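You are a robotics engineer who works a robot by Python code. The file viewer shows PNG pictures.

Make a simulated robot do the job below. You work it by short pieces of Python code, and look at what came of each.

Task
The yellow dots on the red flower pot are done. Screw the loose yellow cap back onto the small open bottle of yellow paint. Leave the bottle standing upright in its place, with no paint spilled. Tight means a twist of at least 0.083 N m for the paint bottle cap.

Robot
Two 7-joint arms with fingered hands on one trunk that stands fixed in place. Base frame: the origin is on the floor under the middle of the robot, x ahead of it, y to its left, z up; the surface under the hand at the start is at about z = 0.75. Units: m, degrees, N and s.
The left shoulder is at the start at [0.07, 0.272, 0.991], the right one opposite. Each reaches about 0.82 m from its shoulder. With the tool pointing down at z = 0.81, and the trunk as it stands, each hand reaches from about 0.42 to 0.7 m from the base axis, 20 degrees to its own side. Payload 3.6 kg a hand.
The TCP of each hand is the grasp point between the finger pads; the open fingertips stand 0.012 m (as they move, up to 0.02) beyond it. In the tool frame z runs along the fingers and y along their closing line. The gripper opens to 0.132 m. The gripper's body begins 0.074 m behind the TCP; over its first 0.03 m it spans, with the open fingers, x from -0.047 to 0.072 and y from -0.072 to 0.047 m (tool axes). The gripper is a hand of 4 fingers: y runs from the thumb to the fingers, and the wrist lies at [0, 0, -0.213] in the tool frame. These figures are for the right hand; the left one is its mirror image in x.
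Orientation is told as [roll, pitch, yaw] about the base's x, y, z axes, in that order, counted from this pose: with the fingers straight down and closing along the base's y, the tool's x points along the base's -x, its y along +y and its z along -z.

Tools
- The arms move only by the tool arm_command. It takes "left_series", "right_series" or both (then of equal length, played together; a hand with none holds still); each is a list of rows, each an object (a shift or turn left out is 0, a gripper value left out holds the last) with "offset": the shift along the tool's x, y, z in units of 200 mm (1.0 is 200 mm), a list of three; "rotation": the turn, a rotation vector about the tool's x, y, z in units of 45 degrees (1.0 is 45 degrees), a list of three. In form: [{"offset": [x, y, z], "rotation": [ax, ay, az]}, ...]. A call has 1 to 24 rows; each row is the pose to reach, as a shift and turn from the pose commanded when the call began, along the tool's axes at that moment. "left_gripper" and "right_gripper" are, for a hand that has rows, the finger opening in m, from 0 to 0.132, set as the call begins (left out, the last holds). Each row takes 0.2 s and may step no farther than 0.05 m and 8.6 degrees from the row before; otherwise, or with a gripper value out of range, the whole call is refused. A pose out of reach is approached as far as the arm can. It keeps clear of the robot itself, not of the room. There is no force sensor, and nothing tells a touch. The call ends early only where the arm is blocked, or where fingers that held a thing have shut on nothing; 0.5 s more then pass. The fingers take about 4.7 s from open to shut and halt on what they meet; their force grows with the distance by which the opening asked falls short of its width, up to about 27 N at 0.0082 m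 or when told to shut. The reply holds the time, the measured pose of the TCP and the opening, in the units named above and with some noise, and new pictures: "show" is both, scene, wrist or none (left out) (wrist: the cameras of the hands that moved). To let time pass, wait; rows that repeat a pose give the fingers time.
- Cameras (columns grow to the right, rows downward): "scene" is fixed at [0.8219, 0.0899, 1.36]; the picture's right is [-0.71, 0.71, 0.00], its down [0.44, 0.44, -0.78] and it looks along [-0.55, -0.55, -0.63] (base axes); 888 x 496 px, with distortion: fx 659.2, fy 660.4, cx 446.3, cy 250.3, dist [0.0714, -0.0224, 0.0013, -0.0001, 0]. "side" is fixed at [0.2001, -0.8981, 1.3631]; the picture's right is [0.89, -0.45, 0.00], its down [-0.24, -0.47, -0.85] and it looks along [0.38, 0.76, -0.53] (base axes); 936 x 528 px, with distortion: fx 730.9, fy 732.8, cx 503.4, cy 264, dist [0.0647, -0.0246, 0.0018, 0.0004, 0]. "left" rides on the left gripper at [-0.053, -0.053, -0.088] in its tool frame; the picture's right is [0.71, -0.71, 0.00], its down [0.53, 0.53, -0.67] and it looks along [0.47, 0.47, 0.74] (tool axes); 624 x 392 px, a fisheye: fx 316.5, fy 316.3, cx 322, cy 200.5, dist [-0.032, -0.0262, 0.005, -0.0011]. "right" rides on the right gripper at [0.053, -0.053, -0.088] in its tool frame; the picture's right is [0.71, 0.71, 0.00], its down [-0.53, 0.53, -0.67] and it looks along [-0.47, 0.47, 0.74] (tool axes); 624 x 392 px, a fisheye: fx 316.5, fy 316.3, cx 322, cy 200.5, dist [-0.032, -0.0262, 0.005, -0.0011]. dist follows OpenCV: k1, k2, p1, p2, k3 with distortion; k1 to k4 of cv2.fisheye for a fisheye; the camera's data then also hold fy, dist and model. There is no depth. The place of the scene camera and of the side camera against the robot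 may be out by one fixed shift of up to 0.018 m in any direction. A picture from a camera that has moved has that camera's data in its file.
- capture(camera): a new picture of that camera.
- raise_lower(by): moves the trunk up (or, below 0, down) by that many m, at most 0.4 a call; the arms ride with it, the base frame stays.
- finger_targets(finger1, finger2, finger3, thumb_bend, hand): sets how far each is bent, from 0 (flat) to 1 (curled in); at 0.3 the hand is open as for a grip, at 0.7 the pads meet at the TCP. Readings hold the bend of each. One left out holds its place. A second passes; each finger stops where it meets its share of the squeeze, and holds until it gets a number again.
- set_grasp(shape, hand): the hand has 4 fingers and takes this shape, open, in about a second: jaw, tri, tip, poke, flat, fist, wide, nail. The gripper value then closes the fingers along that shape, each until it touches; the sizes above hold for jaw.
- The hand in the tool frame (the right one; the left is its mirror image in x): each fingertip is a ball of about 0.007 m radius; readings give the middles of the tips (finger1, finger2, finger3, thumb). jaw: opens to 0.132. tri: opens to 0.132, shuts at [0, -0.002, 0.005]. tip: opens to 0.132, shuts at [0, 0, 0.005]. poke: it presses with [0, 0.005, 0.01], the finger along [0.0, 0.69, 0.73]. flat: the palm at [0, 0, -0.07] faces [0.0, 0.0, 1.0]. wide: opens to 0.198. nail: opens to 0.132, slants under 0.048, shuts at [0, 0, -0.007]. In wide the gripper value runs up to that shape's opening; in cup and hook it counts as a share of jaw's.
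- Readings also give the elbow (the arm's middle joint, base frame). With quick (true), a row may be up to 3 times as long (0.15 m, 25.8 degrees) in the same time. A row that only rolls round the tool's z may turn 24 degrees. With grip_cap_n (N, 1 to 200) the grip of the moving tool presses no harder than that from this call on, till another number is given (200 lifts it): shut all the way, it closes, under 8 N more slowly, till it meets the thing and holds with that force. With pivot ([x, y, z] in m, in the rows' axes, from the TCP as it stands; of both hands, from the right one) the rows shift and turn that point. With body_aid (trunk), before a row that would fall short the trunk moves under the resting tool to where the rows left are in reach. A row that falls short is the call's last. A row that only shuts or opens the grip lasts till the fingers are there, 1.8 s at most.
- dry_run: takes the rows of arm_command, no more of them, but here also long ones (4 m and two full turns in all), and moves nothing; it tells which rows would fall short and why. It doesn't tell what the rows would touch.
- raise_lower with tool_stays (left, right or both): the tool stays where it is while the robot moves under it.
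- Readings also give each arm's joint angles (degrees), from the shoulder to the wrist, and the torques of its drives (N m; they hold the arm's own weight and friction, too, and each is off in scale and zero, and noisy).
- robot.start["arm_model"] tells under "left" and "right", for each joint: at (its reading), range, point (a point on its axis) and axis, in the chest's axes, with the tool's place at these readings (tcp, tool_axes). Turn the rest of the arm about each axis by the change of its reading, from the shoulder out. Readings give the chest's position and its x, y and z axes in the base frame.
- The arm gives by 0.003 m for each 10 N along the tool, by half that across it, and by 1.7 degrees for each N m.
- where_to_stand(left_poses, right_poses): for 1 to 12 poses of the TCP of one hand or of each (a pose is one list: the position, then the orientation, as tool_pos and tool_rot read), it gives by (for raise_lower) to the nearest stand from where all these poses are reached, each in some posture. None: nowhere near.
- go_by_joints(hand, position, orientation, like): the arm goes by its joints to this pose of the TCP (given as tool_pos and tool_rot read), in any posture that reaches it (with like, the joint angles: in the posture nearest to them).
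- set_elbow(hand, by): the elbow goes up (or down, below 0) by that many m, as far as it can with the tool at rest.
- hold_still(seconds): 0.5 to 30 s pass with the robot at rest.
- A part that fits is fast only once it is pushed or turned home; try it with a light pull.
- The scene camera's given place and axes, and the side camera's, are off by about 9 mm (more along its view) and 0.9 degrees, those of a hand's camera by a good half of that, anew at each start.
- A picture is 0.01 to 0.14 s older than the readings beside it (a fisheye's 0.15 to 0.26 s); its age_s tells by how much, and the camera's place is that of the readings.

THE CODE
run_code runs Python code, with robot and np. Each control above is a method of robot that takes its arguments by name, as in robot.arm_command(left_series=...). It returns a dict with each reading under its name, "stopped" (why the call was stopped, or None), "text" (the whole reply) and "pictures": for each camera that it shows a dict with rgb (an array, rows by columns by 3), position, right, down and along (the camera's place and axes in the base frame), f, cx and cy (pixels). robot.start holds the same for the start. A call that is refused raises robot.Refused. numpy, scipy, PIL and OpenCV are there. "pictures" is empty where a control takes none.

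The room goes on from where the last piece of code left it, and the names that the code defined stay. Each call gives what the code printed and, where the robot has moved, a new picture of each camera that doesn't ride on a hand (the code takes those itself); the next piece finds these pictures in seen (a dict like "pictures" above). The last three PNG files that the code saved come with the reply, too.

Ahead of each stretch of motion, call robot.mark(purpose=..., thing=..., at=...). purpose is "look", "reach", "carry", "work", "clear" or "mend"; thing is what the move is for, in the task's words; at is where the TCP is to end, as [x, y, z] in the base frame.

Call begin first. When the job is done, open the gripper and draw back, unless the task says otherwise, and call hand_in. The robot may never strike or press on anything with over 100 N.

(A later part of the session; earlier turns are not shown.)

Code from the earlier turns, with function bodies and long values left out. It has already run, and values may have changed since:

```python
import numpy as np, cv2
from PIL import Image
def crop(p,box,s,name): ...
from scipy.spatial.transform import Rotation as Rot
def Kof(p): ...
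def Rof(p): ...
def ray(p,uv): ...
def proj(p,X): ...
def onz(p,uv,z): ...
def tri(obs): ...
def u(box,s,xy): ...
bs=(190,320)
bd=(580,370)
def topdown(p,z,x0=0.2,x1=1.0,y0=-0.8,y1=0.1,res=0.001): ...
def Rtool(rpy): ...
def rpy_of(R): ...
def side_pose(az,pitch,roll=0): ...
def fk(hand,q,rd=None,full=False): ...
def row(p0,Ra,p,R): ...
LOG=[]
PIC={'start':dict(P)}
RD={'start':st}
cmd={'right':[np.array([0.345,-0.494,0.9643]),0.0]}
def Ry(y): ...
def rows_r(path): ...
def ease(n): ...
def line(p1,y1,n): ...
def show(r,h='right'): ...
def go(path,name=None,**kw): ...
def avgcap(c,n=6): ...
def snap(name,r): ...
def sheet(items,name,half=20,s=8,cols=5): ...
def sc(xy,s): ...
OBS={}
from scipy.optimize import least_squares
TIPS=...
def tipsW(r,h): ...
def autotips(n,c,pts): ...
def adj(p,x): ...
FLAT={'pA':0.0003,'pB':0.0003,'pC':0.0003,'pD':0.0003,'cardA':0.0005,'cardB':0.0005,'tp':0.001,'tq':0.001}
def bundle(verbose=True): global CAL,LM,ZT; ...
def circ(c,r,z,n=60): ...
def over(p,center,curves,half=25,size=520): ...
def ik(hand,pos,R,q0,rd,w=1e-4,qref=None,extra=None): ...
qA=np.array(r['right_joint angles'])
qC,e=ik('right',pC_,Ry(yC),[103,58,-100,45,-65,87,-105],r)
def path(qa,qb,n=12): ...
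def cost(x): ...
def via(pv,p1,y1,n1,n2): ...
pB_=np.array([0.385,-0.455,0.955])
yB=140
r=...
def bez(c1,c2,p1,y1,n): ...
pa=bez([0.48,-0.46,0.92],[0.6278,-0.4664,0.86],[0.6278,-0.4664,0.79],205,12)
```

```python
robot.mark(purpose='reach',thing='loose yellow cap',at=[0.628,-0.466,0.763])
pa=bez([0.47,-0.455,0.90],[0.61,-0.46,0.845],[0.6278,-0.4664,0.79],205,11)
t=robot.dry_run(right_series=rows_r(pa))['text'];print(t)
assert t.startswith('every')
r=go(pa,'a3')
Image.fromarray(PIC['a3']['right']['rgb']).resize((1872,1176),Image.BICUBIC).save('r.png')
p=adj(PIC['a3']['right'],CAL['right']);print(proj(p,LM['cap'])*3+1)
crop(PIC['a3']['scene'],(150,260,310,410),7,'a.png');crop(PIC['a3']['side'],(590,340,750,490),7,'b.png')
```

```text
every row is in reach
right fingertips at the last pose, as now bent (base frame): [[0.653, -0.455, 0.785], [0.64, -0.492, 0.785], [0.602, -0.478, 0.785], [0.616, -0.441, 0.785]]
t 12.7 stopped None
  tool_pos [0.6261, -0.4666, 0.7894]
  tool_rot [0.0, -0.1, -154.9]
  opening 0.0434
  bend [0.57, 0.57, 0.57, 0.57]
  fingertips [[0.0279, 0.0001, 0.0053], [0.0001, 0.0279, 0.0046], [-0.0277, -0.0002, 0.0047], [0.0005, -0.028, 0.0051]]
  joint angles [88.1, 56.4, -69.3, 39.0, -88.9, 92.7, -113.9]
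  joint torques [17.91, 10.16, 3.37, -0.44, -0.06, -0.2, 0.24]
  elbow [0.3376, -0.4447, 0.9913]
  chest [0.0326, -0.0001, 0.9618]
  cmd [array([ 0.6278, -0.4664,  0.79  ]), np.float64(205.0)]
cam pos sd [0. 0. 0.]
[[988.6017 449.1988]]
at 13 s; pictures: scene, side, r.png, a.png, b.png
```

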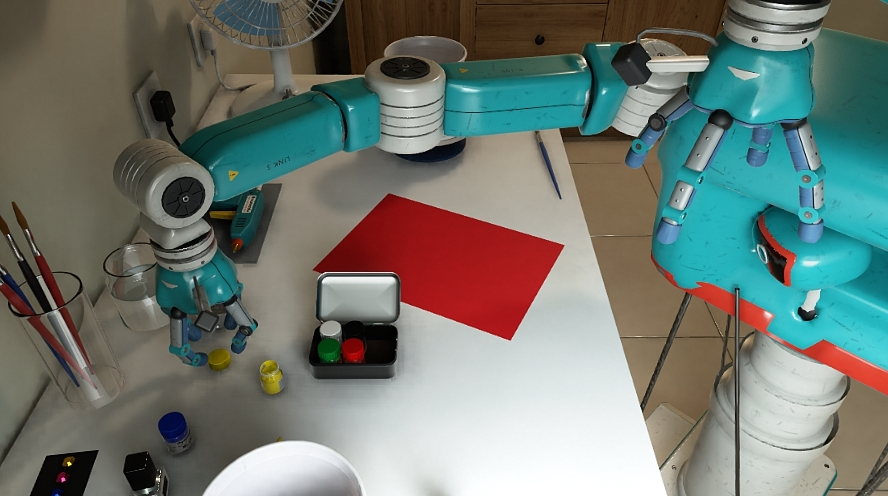

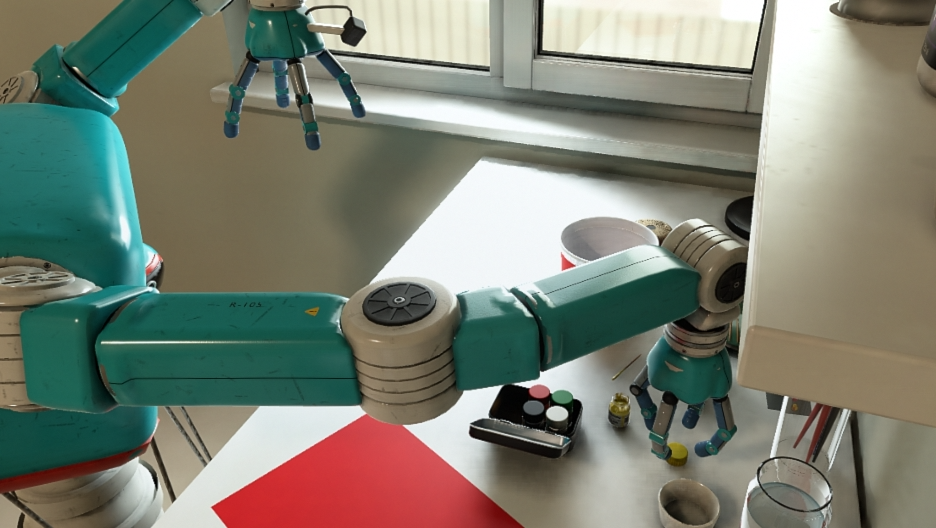

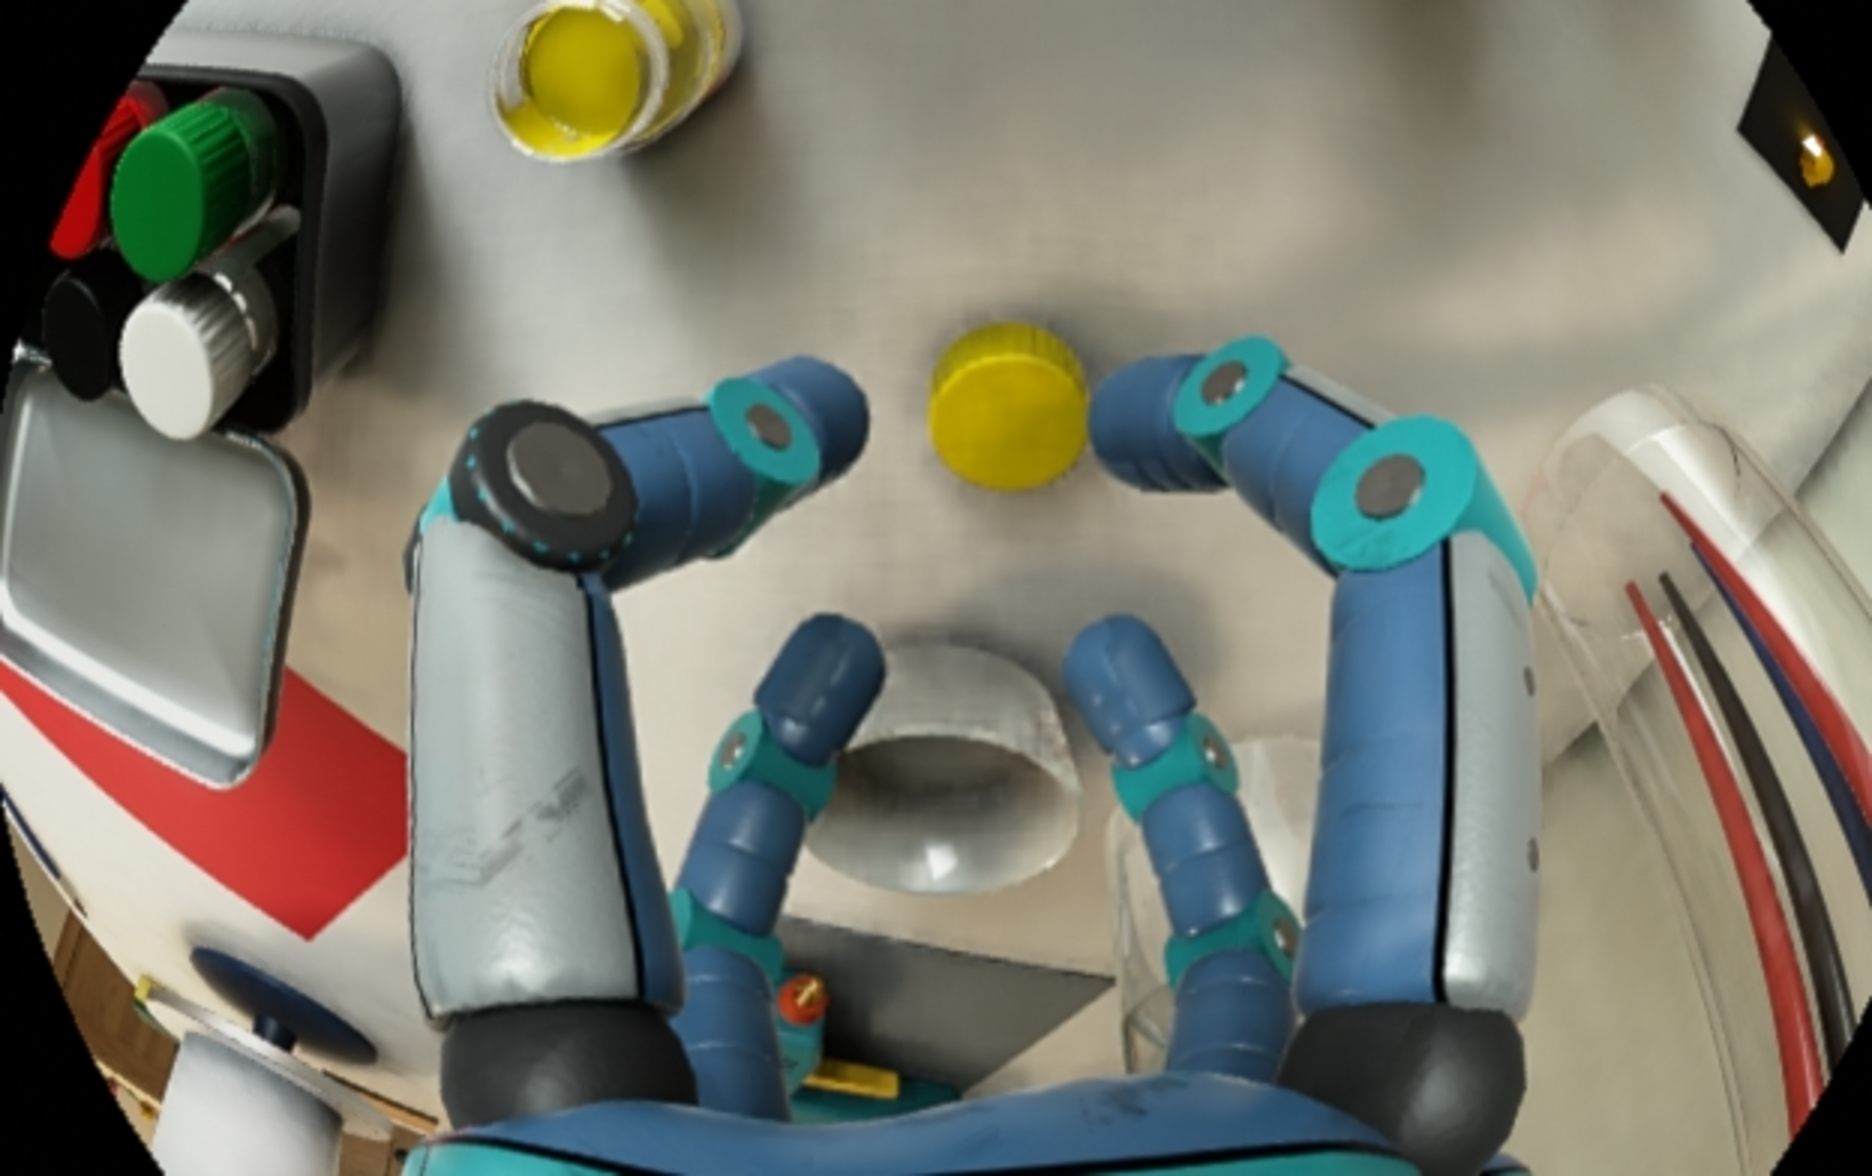

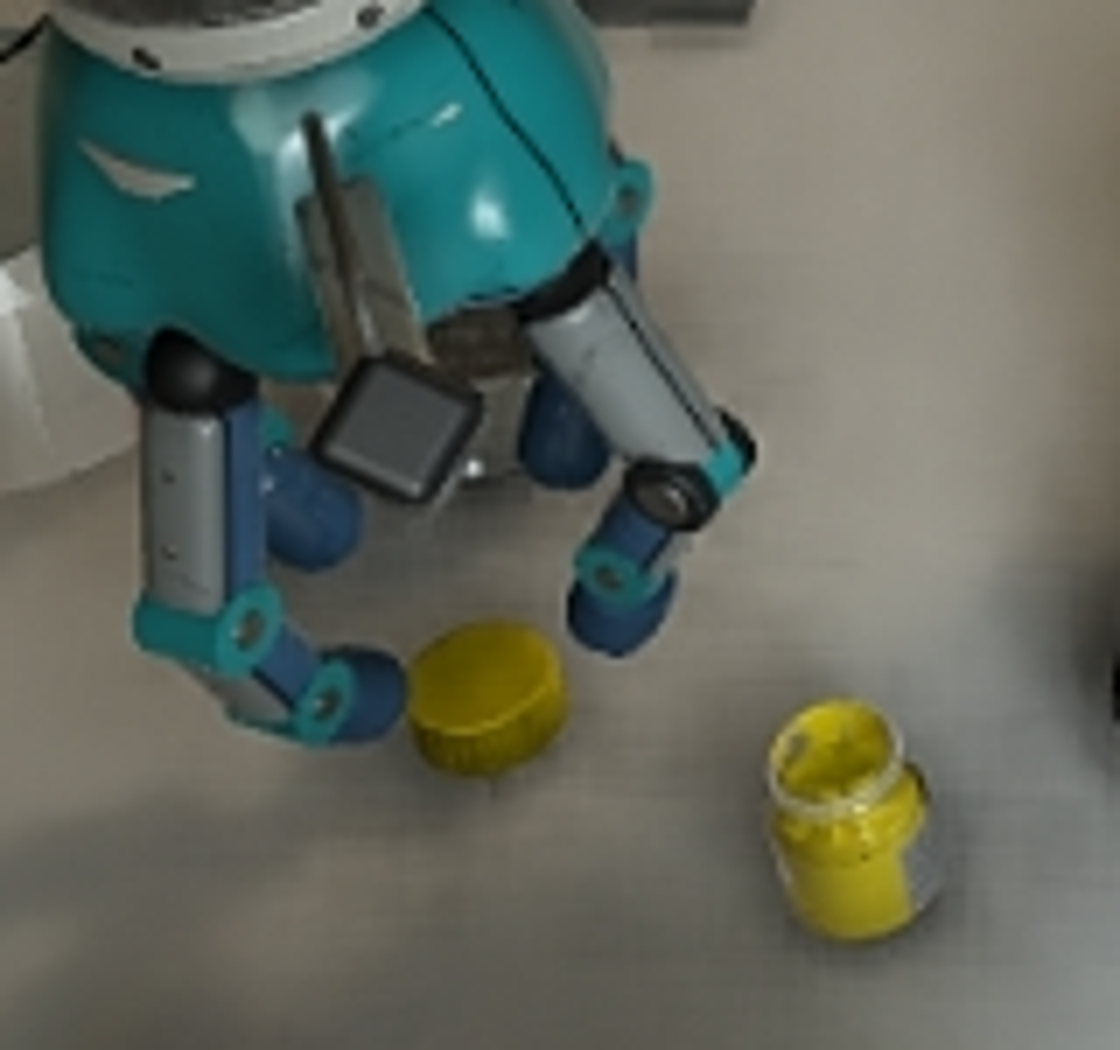

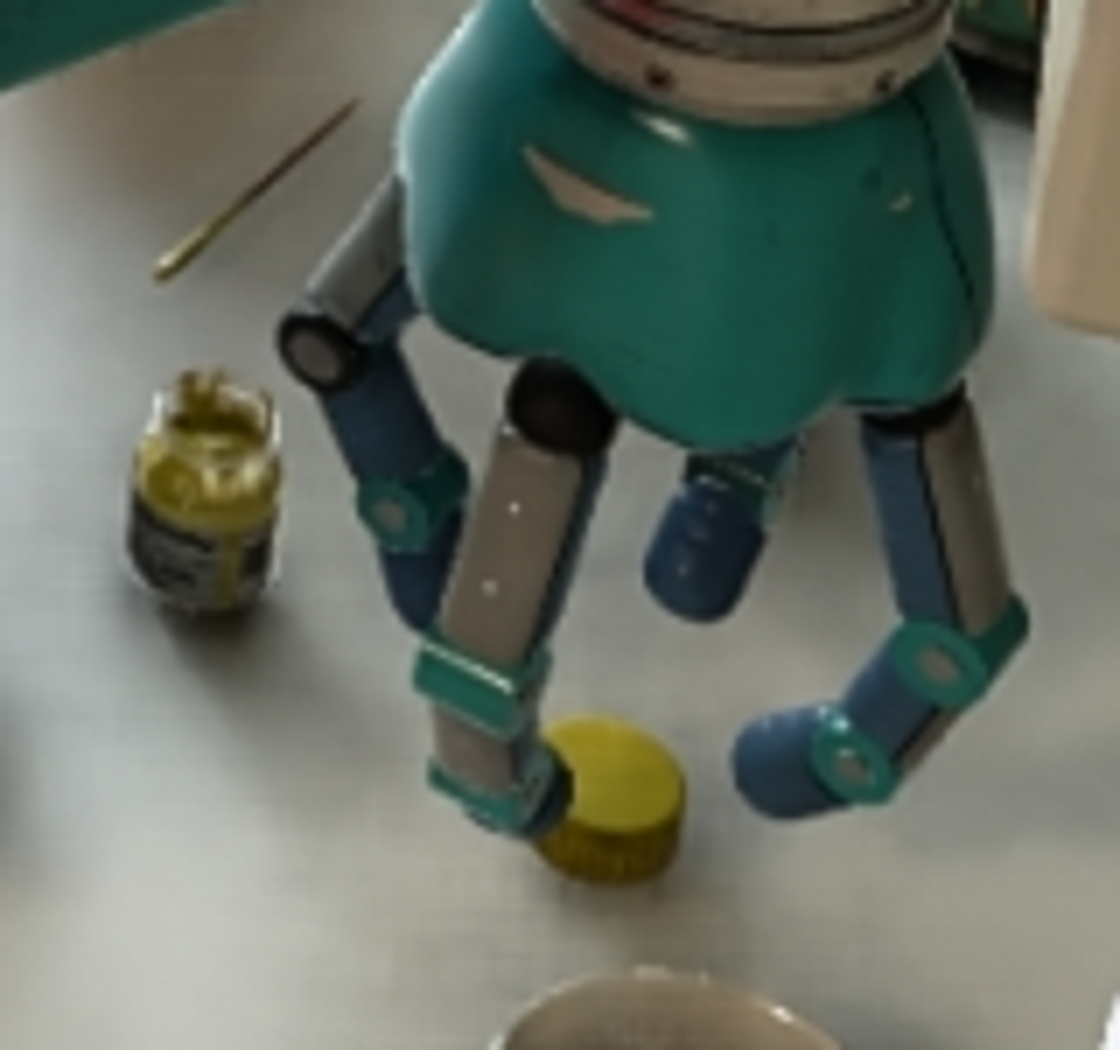

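```python
OBS[('a3','right')]={k:sc(v,3) for k,v in dict(cap=(1009,421),green=(158,204),white=(167,371),black=(76,337),pD=(310,941),cardA=(1738,130),cardB=(1843,253),gemY=(1815,162),matA=(1115,978),mouth=(578,76)).items()}
OBS[('a2','right')]={k:sc(v,3) for k,v in dict(cap=(649,89),green=(702,640),blue=(210,206),pC=(1374,359),pD=(1724,595),pA=(949,912),tp=(414,461),tq=(253,423),matB=(1458,76)).items()}
OBS[('start','scene')].update(matA=sc((331,527),2),matB=sc((514,526),2),mouth=u(bs,8,(635,383)),cardB=sc((91,911),2))
OBS[('start','side')].update(mouth=u(bd,8,(328,235)))
OBS[('a1','right')].update(mouth=sc((638,534),3))
OBS[('start','right')].update(matA=sc((173,219),2))
TIPS[('a3','right')]={('right',3):sc((812,413),3),('right',0):sc((1145,420),3),('right',2):sc((843,655),3),('right',1):sc((1106,657),3)}
TIPS[('a2','right')]={('right',3):sc((820,422),3),('right',0):sc((1132,430),3),('right',2):sc((850,652),3),('right',1):sc((1097,653),3)}
TIPS[('a3','scene')]={('right',i):u((150,260),7,v) for i,v in {0:(365,692),3:(613,613),1:(318,526),2:(563,445)}.items()}
TIPS[('a3','side')]={('right',i):u((590,340),7,v) for i,v in {0:(690,577),1:(780,767)}.items()}
def toolT(n,x):
    r=RD[n]; p=np.array(r['right_tool_pos']);R=Rtool(r['right_tool_rot'])
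    return p+x[:3],Rot.from_rotvec(x[3:]).as_matrix()@R
# nominal mount
def mount(n):
    p,R=toolT(n,np.zeros(6));c=PIC[n]['right'];return R.T@(c['position']-p),R.T@Rof(c)
for n in ['start','a1','a2','a3']: print(mount(n)[0],mount(n)[1][:,2])
MP=np.mean([mount(n)[0] for n in ['start','a1','a2','a3']],0);MR=Rot.from_matrix([mount(n)[1] for n in ['start','a1','a2','a3']]).mean().as_matrix()
def handcam(pic,p,R,cal):
    q=dict(pic);q['position']=p+R@MP;q['right'],q['down'],q['along']=(R@MR).T;return adj(q,cal)
FLAT.update(matA=0.002,matB=0.002)
def bundle(verbose=True):
    global CAL,LM,TOOL
    names=sorted({k for o in OBS.values() for k in o}); shots=sorted({n for n,c in list(OBS)+list(TIPS)})
    X0=[]
    for k in names:
        ob=[(PIC[n][c],o[k]) for (n,c),o in OBS.items() if k in o]
        X0.append(LM[k] if k in LM else tri(ob)[0] if len(ob)>1 else onz(*ob[0],0.75))
    ci={'scene':0,'side':6,'right':12}; b=18+6*len(shots)
    def tool(x,n): i=18+6*shots.index(n); return toolT(n,x[i:i+6])
    def cam(x,n,c): return handcam(PIC[n][c],*tool(x,n),x[12:18]) if c=='right' else adj(PIC[n][c],x[ci[c]:ci[c]+6])
    def res(x,pr=False):
        out=[x[0:3]/0.012,x[3:6]/0.012,x[6:9]/0.012,x[9:12]/0.012,x[12:15]/0.004,x[15:18]/0.007]
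        for i in range(len(shots)): out+=[x[18+6*i:21+6*i]/0.003,x[21+6*i:24+6*i]/0.008]
        L=dict(zip(names,x[b:].reshape(-1,3)))
        for (n,c),o in OBS.items():
            e=proj(cam(x,n,c),[L[k] for k in o])-np.array(list(o.values())); out.append(e.ravel()/0.4)
            if pr: print(n,c,{k:round(float(np.linalg.norm(v)),1) for k,v in zip(o,e)})
        for (n,c),o in TIPS.items():
            p,R=tool(x,n)
            e=proj(cam(x,n,c),[tipsW(RD[n],h)[i] if h=='left' else p+R@RD[n]['right_fingertips'][i] for h,i in o])-np.array(list(o.values()))
            out.append((e/np.array([[2.5 if c=='right' else 4 if h=='left' else 1.0] for h,i in o])).ravel())
            if pr: print('tips',n,c,e.round(1).tolist())
        out.append(np.array([(L[k][2]-0.75-d)/(0.0002+d/2) for k,d in FLAT.items() if k in L]))
        out.append(np.array([(np.linalg.norm(L[a]-L[c])-d)/0.002 for a,c,d in [('pA','pB',.21),('pC','pD',.21),('pA','pC',.297),('pB','pD',.297)]]))
        return np.concatenate(out)
    x=np.concatenate([np.zeros(b),np.ravel(X0)])
    s=least_squares(res,x,loss='soft_l1',f_scale=2,x_scale=0.001); x=s.x; res(x,verbose)
    CAL={c:x[i:i+6] for c,i in ci.items()}; LM=dict(zip(names,x[b:].reshape(-1,3))); TOOL={n:tool(x,n) for n in shots}
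    print(CAL)
    for i,n in enumerate(shots): print(n,'true-read',x[18+6*i:21+6*i],np.degrees(x[21+6*i:24+6*i]).round(2),'true',TOOL[n][0],'zaxis',TOOL[n][1][:,2])
    print({k:LM[k] for k in ['cap','mouth','green','blue']})
    return lambda n,c: cam(x,n,c)
CAM=bundle()
print(np.linalg.norm(LM['pA']-LM['pB']),np.linalg.norm(LM['pA']-LM['pC']))
C=LM['cap'];M=LM['mouth'];p=CAM('a3','right')
Image.fromarray(np.hstack([over(p,C,[circ(C,0.0122,C[2]),circ(C,0.0122,0.75)],45,800),over(p,M,[circ(M,0.0103,M[2]),circ(M,0.0125,0.75),circ(M,0.0125,0.77)],60,800)])).save('a.png')
```

```text
[ 0.0518 -0.0531 -0.0877] [-0.47    0.4733  0.7451]
[ 0.0532 -0.0531 -0.0879] [-0.4718  0.4718  0.7448]
[ 0.0542 -0.0519 -0.0878] [-0.4739  0.4725  0.7431]
[ 0.0528 -0.053  -0.0878] [-0.4717  0.4708  0.7455]
a1 right {'cap': 0.2, 'green': 0.0, 'white': 0.3, 'red': 0.3, 'black': 0.3, 'pC': 0.1, 'pD': 0.2, 'pB': 0.4, 'tp': 0.1, 'cardA': 0.3, 'cardB': 2.1, 'blue': 1.3, 'brush': 0.2, 'gemY': 0.6, 'gemR': 0.2, 'mouth': 0.4}
start right {'pA': 0.4, 'pB': 0.4, 'pC': 0.4, 'green': 0.2, 'white': 0.1, 'red': 0.5, 'black': 0.1, 'tp': 0.3, 'tq': 0.2, 'matA': 0.5}
start scene {'pA': 0.1, 'pB': 0.3, 'pC': 0.1, 'pD': 0.4, 'green': 0.1, 'red': 0.2, 'white': 0.2, 'blue': 0.3, 'cardA': 0.1, 'brush': 0.1, 'gemY': 0.5, 'gemR': 0.2, 'cap': 0.6, 'matA': 1.4, 'matB': 0.2, 'mouth': 0.7, 'cardB': 1.2}
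start side {'pA': 0.5, 'pB': 0.1, 'green': 0.4, 'red': 0.1, 'white': 0.5, 'black': 0.4, 'blue': 0.4, 'tp': 0.2, 'tq': 0.3, 'cap': 0.1, 'mouth': 0.4}
a3 right {'cap': 0.3, 'green': 0.1, 'white': 0.3, 'black': 0.1, 'pD': 0.2, 'cardA': 0.1, 'cardB': 0.3, 'gemY': 0.3, 'matA': 0.5, 'mouth': 0.3}
a2 right {'cap': 0.1, 'green': 0.2, 'blue': 0.3, 'pC': 0.3, 'pD': 0.3, 'pA': 0.1, 'tp': 0.1, 'tq': 0.3, 'matB': 0.1}
tips a1 right [[0.1, 2.0], [1.1, 1.7], [2.7, 0.9], [1.3, -3.3]]
tips start right [[-0.9, 3.8], [0.3, 2.1], [3.1, -1.1], [0.2, -1.3]]
tips start scene [[0.8, 0.7], [-0.7, 1.1], [2.4, 0.1], [0.5, -0.3], [-0.1, 1.5], [2.0, 0.2]]
tips start side [[1.3, 0.2], [-0.0, -1.0], [-3.1, 0.7], [-0.2, 1.8]]
tips a1 scene [[1.5, -0.7], [0.8, 1.1], [-1.7, 1.0]]
tips a1 side [[-0.0, 0.9], [-1.2, 0.3], [0.9, -0.4], [0.1, -0.5], [0.5, 0.2], [-1.3, 0.7], [2.1, -0.2]]
tips a3 right [[1.1, -0.6], [1.5, -1.3], [-1.1, -0.5], [3.4, -0.3]]
tips a2 right [[-1.6, -3.6], [4.4, -1.8], [-2.1, 0.2], [3.5, -1.4]]
tips a3 scene [[-0.2, -2.8], [0.6, -2.1], [1.8, -3.3], [2.0, -1.5]]
tips a3 side [[-0.5, -3.2], [-2.1, -4.4]]
{'scene': array([ 0.008 ,  0.0047,  0.0061, -0.0099,  0.0058,  0.0024]), 'side': array([ 0.0045,  0.0047,  0.0015,  0.    , -0.0085, -0.0047]), 'right': array([-0.0019,  0.0006, -0.0027, -0.0032,  0.0005, -0.0027])}
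a1 true-read [ 0.0007  0.002  -0.003 ] [0.15 0.   0.5 ] true [ 0.5305 -0.4787  0.8841] zaxis [-0.0015  0.0036 -1.    ]
a2 true-read [-0.0003 -0.0004 -0.0001] [ 0.74  0.5  -1.89] true [ 0.5488 -0.4763  0.8668] zaxis [-0.0055  0.0058 -1.    ]
a3 true-read [-0.002   0.0028  0.0042] [-0.31  0.14 -1.94] true [ 0.6241 -0.4638  0.7936] zaxis [-0.0042 -0.006  -1.    ]
start true-read [ 0.0012 -0.0009 -0.0017] [0.37 0.07 0.61] true [ 0.346  -0.4948  0.9624] zaxis [-0.0012  0.0064 -1.    ]
{'cap': array([ 0.6289, -0.4643,  0.7603]), 'mouth': array([ 0.6057, -0.3894,  0.7819]), 'green': array([ 0.5429, -0.3627,  0.7887]), 'blue': array([ 0.7153, -0.3957,  0.7871])}
0.20879006658756313 0.2953147894964815
at 13 s; pictures: a.png
```

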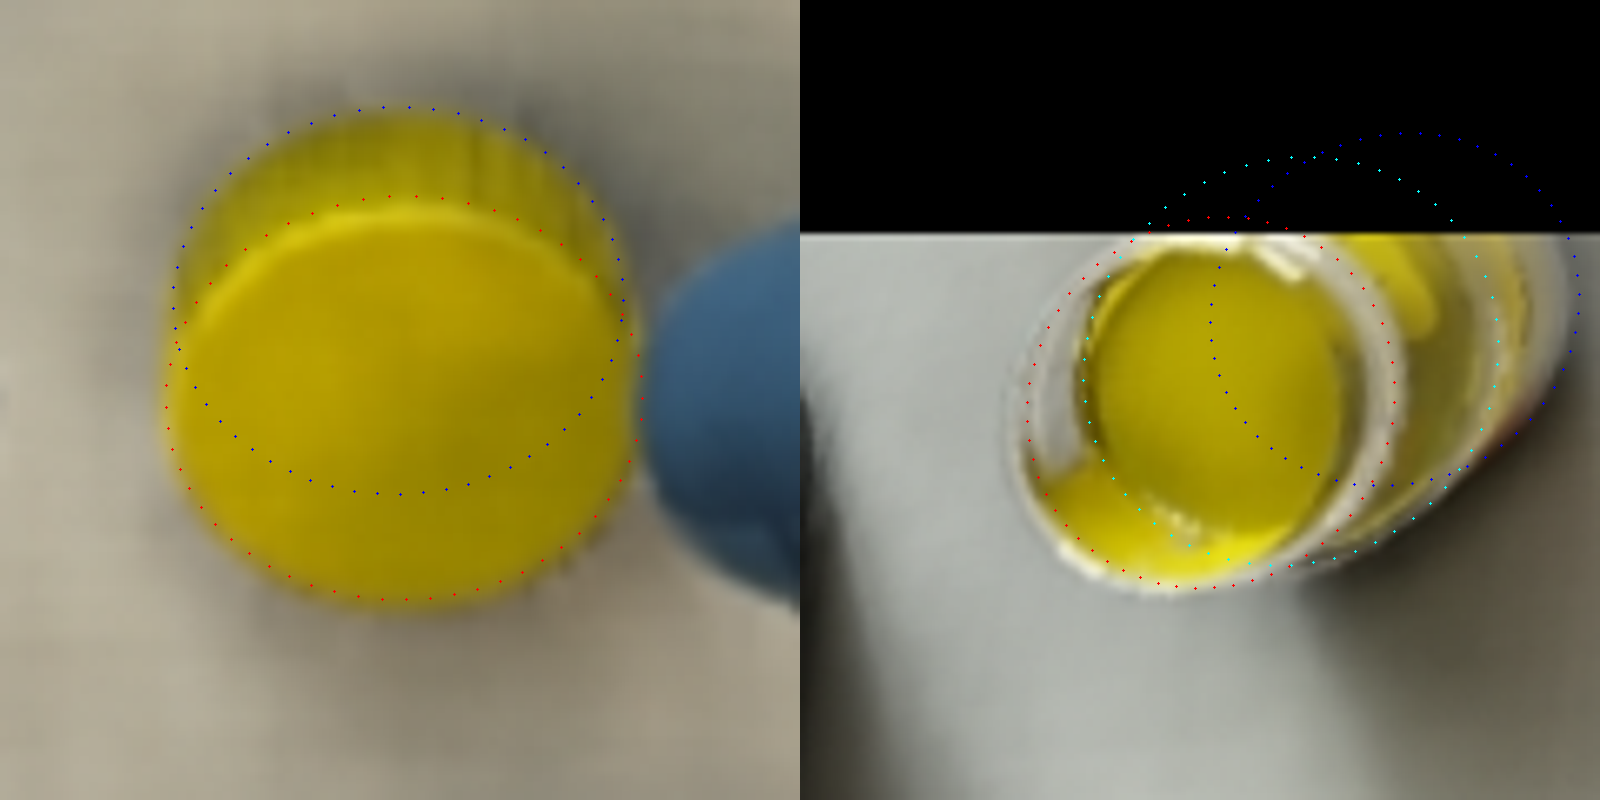

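```python
for n in ['a3','a1','start']:
  for i in range(4):
    ob=[(CAM(n,c),TIPS[(n,c)][('right',i)]) for c in ['scene','side','right'] if ('right',i) in TIPS[(n,c)]]
    if len(ob)>1:
        X,e=tri(ob);print(n,i,X,np.array(e),'tool',TOOL[n][1].T@(X-TOOL[n][0]))
def ball(p,c,r,n=40):
    d=c-p['position'];d/=np.linalg.norm(d);a=np.cross(d,[0,0,1.]);a/=np.linalg.norm(a);b=np.cross(d,a);t=np.linspace(0,2*np.pi,n)[:,None]
    return c+r*(np.cos(t)*a+np.sin(t)*b)
pt,Rt=TOOL['a3'];tp=pt+np.array(RD['a3']['right_fingertips'])@Rt.T
ims=[over(CAM('a3',c),pt-[0,0,.005],[ball(CAM('a3',c),t,0.007) for t in tp],h,640) for c,h in [('scene',40),('side',40),('right',100)]]
Image.fromarray(np.hstack(ims)).save('a.png')
```

```text
a3 0 [ 0.6498 -0.4544  0.7842] [0.0014 0.0004 0.0014] tool [0.0274 0.0015 0.0092]
a3 1 [ 0.6355 -0.4923  0.7848] [0.0023 0.0007 0.0027] tool [-0.0006  0.0307  0.009 ]
a3 2 [ 0.6039 -0.467   0.797 ] [0.0008 0.0008] tool [-0.0198 -0.005  -0.0033]
a3 3 [ 0.6131 -0.4392  0.7852] [0.0013 0.0013] tool [-0.0003 -0.027   0.0083]
a1 0 [ 0.5031 -0.5189  0.8785] [0.0006 0.0006] tool [ 0.0487 -0.0002  0.0055]
a1 1 [ 0.4896 -0.4505  0.8795] [0.0012 0.0011 0.0012] tool [-0.0002  0.0496  0.0048]
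a1 2 [ 0.5579 -0.4389  0.8806] [0.0006 0.0006] tool [-0.0483 -0.0002  0.0036]
a1 3 [ 0.5716 -0.5072  0.8789] [0.0006 0.0005 0.0009] tool [ 0.0003 -0.0501  0.0051]
start 0 [ 0.2734 -0.4965  0.9584] [0.0005 0.0005] tool [ 0.0727 -0.001   0.0041]
start 1 [ 0.3454 -0.4223  0.9591] [0.0008 0.0005 0.0007] tool [-0.0001  0.0725  0.0037]
start 2 [ 0.419  -0.4944  0.9583] [0.0009 0.0009 0.0002] tool [-0.0729 -0.0004  0.004 ]
start 3 [ 0.3462 -0.568   0.9569] [0.0004 0.0004] tool [ 0.0007 -0.0732  0.0051]
at 13 s; pictures: a.png
```

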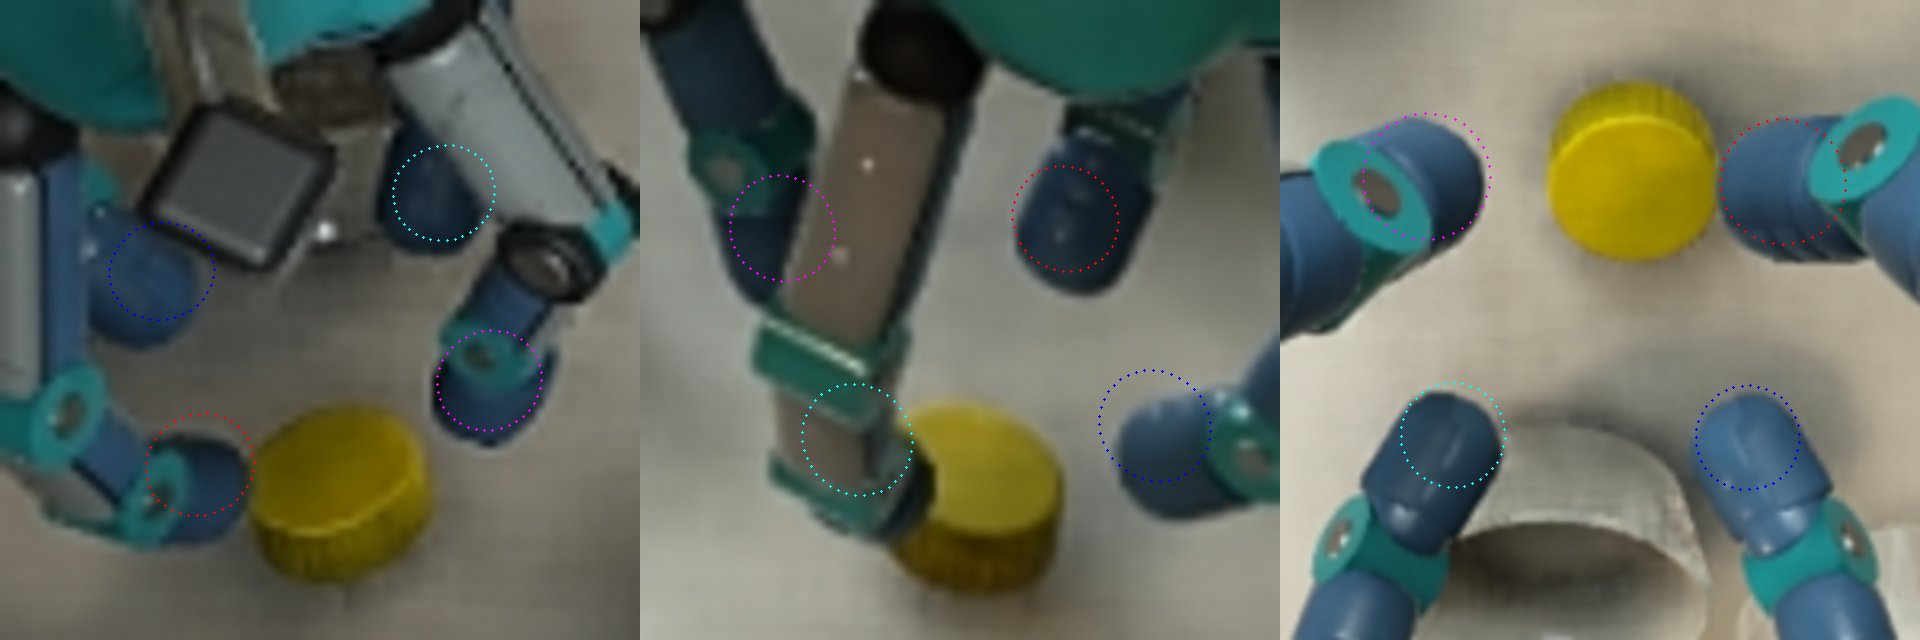

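```python
g=lambda p,b: cv2.cvtColor(p['rgb'][b[1]:b[3],b[0]:b[2]],cv2.COLOR_RGB2GRAY).astype(np.float32)
for c,b in [('scene',(300,270,420,390)),('side',(780,0,930,200))]:
    print(c,[np.round(cv2.phaseCorrelate(g(PIC['start'][c],b),g(PIC[n][c],b))[0],2) for n in ['a1','a2','a3']])
Image.fromarray(np.vstack([PIC[n]['right']['rgb'][320:392,100:560] for n in ['start','a1','a2','a3']])).resize((1840,72*16),Image.BICUBIC).save('b.png')
def adj(p,x):
    q=dict(p);R=Rof(p);q['position']=np.array(p['position'])+R@x[:3];R=R@Rot.from_rotvec(x[3:6]).as_matrix()
    q['right'],q['down'],q['along']=R.T
    if len(x)>6:
        q['f']=p['f']*(1+x[6]);q['fy']=p['fy']*(1+x[6]);q['cx']=p['cx']+x[7]*300;q['cy']=p['cy']+x[8]*300;d=np.array(p['dist'],float);d[0]+=x[9];q['dist']=d
    return q
def bundle(verbose=True,si=0.01):
    global CAL,LM,TOOL
    names=sorted({k for o in OBS.values() for k in o}); shots=sorted({n for n,c in list(OBS)+list(TIPS)})
    X0=[]
    for k in names:
        ob=[(PIC[n][c],o[k]) for (n,c),o in OBS.items() if k in o]
        X0.append(LM[k] if k in LM else tri(ob)[0] if len(ob)>1 else onz(*ob[0],0.75))
    ci={'scene':0,'side':10,'right':20}; b=30+6*len(shots)
    def tool(x,n): i=30+6*shots.index(n); return toolT(n,x[i:i+6])
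    def cam(x,n,c): return handcam(PIC[n][c],*tool(x,n),x[20:30]) if c=='right' else adj(PIC[n][c],x[ci[c]:ci[c]+10])
    def res(x,pr=False):
        out=[x[0:6]/0.012,x[6:10]/si,x[10:16]/0.012,x[16:20]/si,x[20:23]/0.004,x[23:26]/0.007,x[26:30]/si]
        for i in range(len(shots)): out+=[x[30+6*i:33+6*i]/0.003,x[33+6*i:36+6*i]/0.012]
        L=dict(zip(names,x[b:].reshape(-1,3)))
        for (n,c),o in OBS.items():
            e=proj(cam(x,n,c),[L[k] for k in o])-np.array(list(o.values())); out.append(e.ravel()/0.4)
            if pr: print(n,c,{k:round(float(np.linalg.norm(v)),1) for k,v in zip(o,e)})
        for (n,c),o in TIPS.items():
            p,R=tool(x,n)
            e=proj(cam(x,n,c),[tipsW(RD[n],h)[i] if h=='left' else p+R@RD[n]['right_fingertips'][i] for h,i in o])-np.array(list(o.values()))
            out.append((e/np.array([[2.5 if c=='right' else 4 if h=='left' else 1.0] for h,i in o])).ravel())
            if pr: print('tips',n,c,e.round(1).tolist())
        out.append(np.array([(L[k][2]-0.75-d)/(0.0002+d/2) for k,d in FLAT.items() if k in L]))
        out.append(np.array([(np.linalg.norm(L[a]-L[c])-d)/0.002 for a,c,d in [('pA','pB',.21),('pC','pD',.21),('pA','pC',.297),('pB','pD',.297)]]))
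        return np.concatenate(out)
    x=np.concatenate([np.zeros(b),np.ravel(X0)])
    s=least_squares(res,x,loss='soft_l1',f_scale=2,x_scale=0.001); x=s.x; res(x,verbose)
    CAL={c:x[i:i+10] for c,i in ci.items()}; LM=dict(zip(names,x[b:].reshape(-1,3))); TOOL={n:tool(x,n) for n in shots}
    print(CAL,'cost',s.cost)
    for i,n in enumerate(shots): print(n,'true-read',x[30+6*i:33+6*i],np.degrees(x[33+6*i:36+6*i]).round(2),'true',TOOL[n][0],'zaxis',TOOL[n][1][:,2])
    print({k:LM[k] for k in ['cap','mouth','green','blue']})
    return lambda n,c: cam(x,n,c)
CAM=bundle()
```

```text
scene [array([ 0.05, -0.  ]), array([0.05, 0.01]), array([0.02, 0.02])]
side [array([0.01, 0.01]), array([0.01, 0.  ]), array([-0.01,  0.02])]
a1 right {'cap': 0.1, 'green': 0.0, 'white': 0.4, 'red': 0.2, 'black': 0.3, 'pC': 0.1, 'pD': 0.2, 'pB': 0.4, 'tp': 0.1, 'cardA': 0.3, 'cardB': 1.7, 'blue': 1.2, 'brush': 0.1, 'gemY': 0.6, 'gemR': 0.3, 'mouth': 0.5}
start right {'pA': 0.2, 'pB': 0.3, 'pC': 0.4, 'green': 0.2, 'white': 0.1, 'red': 0.5, 'black': 0.2, 'tp': 0.4, 'tq': 0.3, 'matA': 0.5}
start scene {'pA': 0.1, 'pB': 0.2, 'pC': 0.2, 'pD': 0.3, 'green': 0.2, 'red': 0.2, 'white': 0.2, 'blue': 0.4, 'cardA': 0.1, 'brush': 0.1, 'gemY': 0.4, 'gemR': 0.2, 'cap': 0.3, 'matA': 0.9, 'matB': 0.2, 'mouth': 0.6, 'cardB': 1.3}
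start side {'pA': 0.4, 'pB': 0.1, 'green': 0.5, 'red': 0.0, 'white': 0.5, 'black': 0.5, 'blue': 0.5, 'tp': 0.4, 'tq': 0.5, 'cap': 0.1, 'mouth': 0.5}
a3 right {'cap': 0.2, 'green': 0.2, 'white': 0.4, 'black': 0.2, 'pD': 0.2, 'cardA': 0.1, 'cardB': 0.3, 'gemY': 0.2, 'matA': 0.4, 'mouth': 0.4}
a2 right {'cap': 0.1, 'green': 0.2, 'blue': 0.3, 'pC': 0.3, 'pD': 0.5, 'pA': 0.1, 'tp': 0.1, 'tq': 0.4, 'matB': 0.1}
tips a1 right [[0.6, 2.1], [0.8, 1.9], [2.7, 1.0], [1.3, -3.2]]
tips start right [[-0.1, 4.2], [-0.3, 2.5], [3.1, -0.9], [0.2, -1.1]]
tips start scene [[0.5, 0.3], [-0.9, 0.7], [2.4, 0.1], [0.8, -0.2], [0.4, 1.5], [2.0, 0.1]]
tips start side [[0.9, 0.3], [-0.1, -0.6], [-3.0, 0.4], [-0.3, 1.4]]
tips a1 scene [[1.5, -0.5], [0.7, 1.2], [-1.8, 1.0]]
tips a1 side [[0.1, 1.1], [-1.0, 0.4], [1.0, -0.5], [0.1, -0.1], [0.4, 0.5], [-1.3, 1.1], [2.1, 0.2]]
tips a3 right [[1.3, -0.6], [1.4, -1.3], [-1.0, -0.5], [3.4, -0.3]]
tips a2 right [[-1.4, -3.6], [4.3, -1.8], [-2.0, 0.2], [3.5, -1.4]]
tips a3 scene [[-0.1, -2.9], [0.6, -2.1], [1.9, -3.5], [2.1, -1.7]]
tips a3 side [[-0.3, -2.4], [-2.0, -3.7]]
{'scene': array([ 0.0073,  0.0043,  0.0084, -0.0089,  0.007 ,  0.0029, -0.0035,
       -0.0003, -0.0035,  0.0006]), 'side': array([ 0.0045,  0.0046,  0.0055,  0.0003, -0.0096, -0.0037, -0.0045,
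       -0.0024, -0.0007, -0.0019]), 'right': array([-0.0019,  0.0011, -0.0036, -0.0037,  0.0002, -0.0029,  0.006 ,
       -0.0008,  0.004 , -0.0041])} cost 94.85432115078862
a1 true-read [ 0.0007  0.0023 -0.0029] [0.37 0.09 0.44] true [ 0.5305 -0.4784  0.8842] zaxis [-0.0031  0.0075 -1.    ]
a2 true-read [-0.0003 -0.0002 -0.0001] [ 0.95  0.73 -1.91] true [ 0.5488 -0.4761  0.8668] zaxis [-0.0096  0.0095 -0.9999]
a3 true-read [-0.0026  0.0024  0.0039] [-0.55  0.33 -2.09] true [ 0.6235 -0.4642  0.7933] zaxis [-0.0075 -0.0102 -0.9999]
start true-read [ 0.0012 -0.0008 -0.0011] [ 0.51 -0.    0.55] true [ 0.346  -0.4947  0.963 ] zaxis [ 0.      0.0089 -1.    ]
{'cap': array([ 0.6284, -0.4642,  0.7608]), 'mouth': array([ 0.6054, -0.3895,  0.782 ]), 'green': array([ 0.5428, -0.3624,  0.7888]), 'blue': array([ 0.715 , -0.3959,  0.7872])}
at 13 s; pictures: b.png
```

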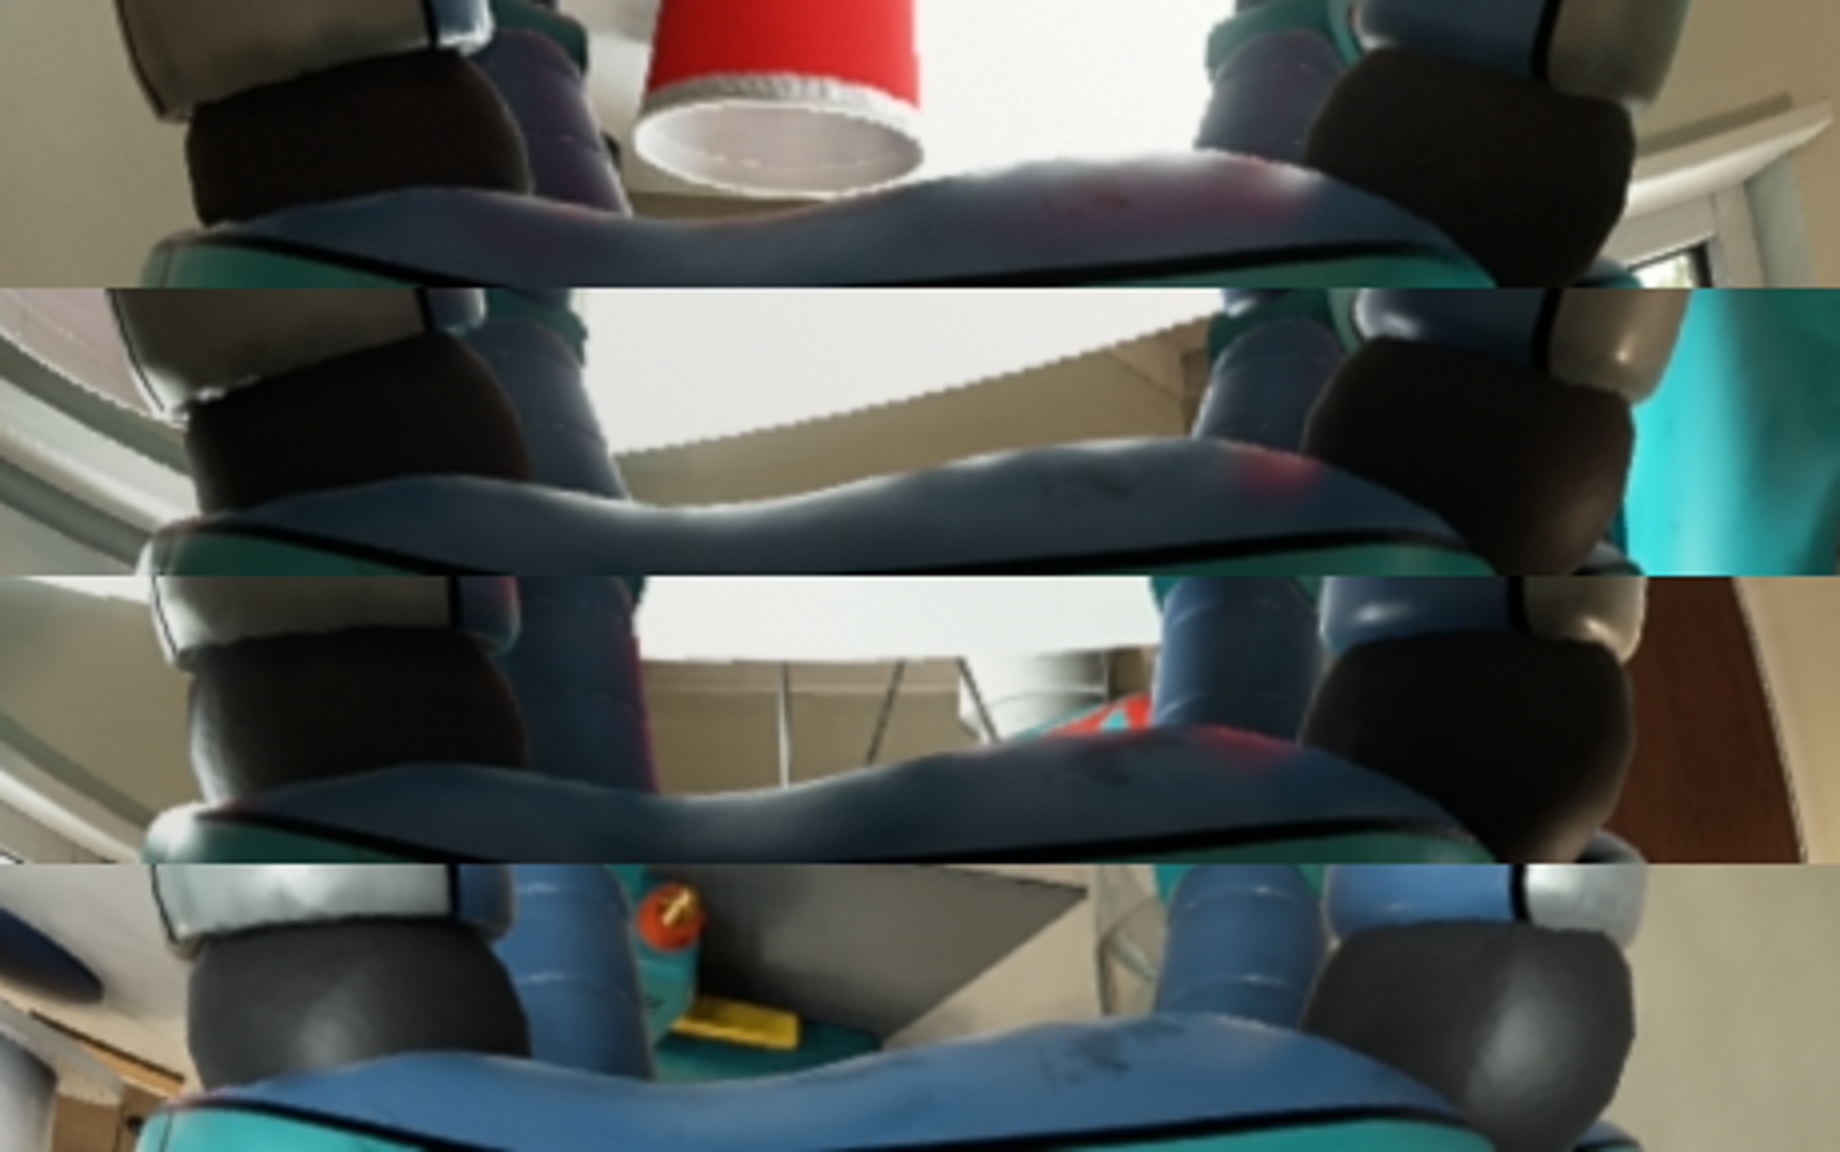

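```python
import time
time.sleep(0.5)
snap('a3b',r)
for c,b in [('right',(290,90,380,180)),('scene',(160,200,250,300)),('side',(650,330,735,400))]:
    print(c,PIC['a3'][c]['age_s'],PIC['a3b'][c]['age_s'],cv2.phaseCorrelate(g(PIC['a3'][c],b),g(PIC['a3b'][c],b)))
print(PIC['a3']['right']['position'],PIC['a3b']['right']['position'])
Image.fromarray(PIC['a3b']['right']['rgb']).resize((1872,1176),Image.BICUBIC).save('r.png')
```

```text
cam pos sd [0. 0. 0.]
right 0.249 0.249 ((-0.011574638562564132, 0.029241858111191732), 0.9899994250874461)
scene 0.12 0.12 ((0.011830210569456767, 0.000976441398719885), 1.0007935397095151)
side 0.107 0.107 ((0.005060958412578032, 0.0010948181856562655), 0.9916530930701597)
[ 0.6516 -0.3961  0.8771] [ 0.6516 -0.3961  0.8771]
at 13 s; pictures: r.png
```

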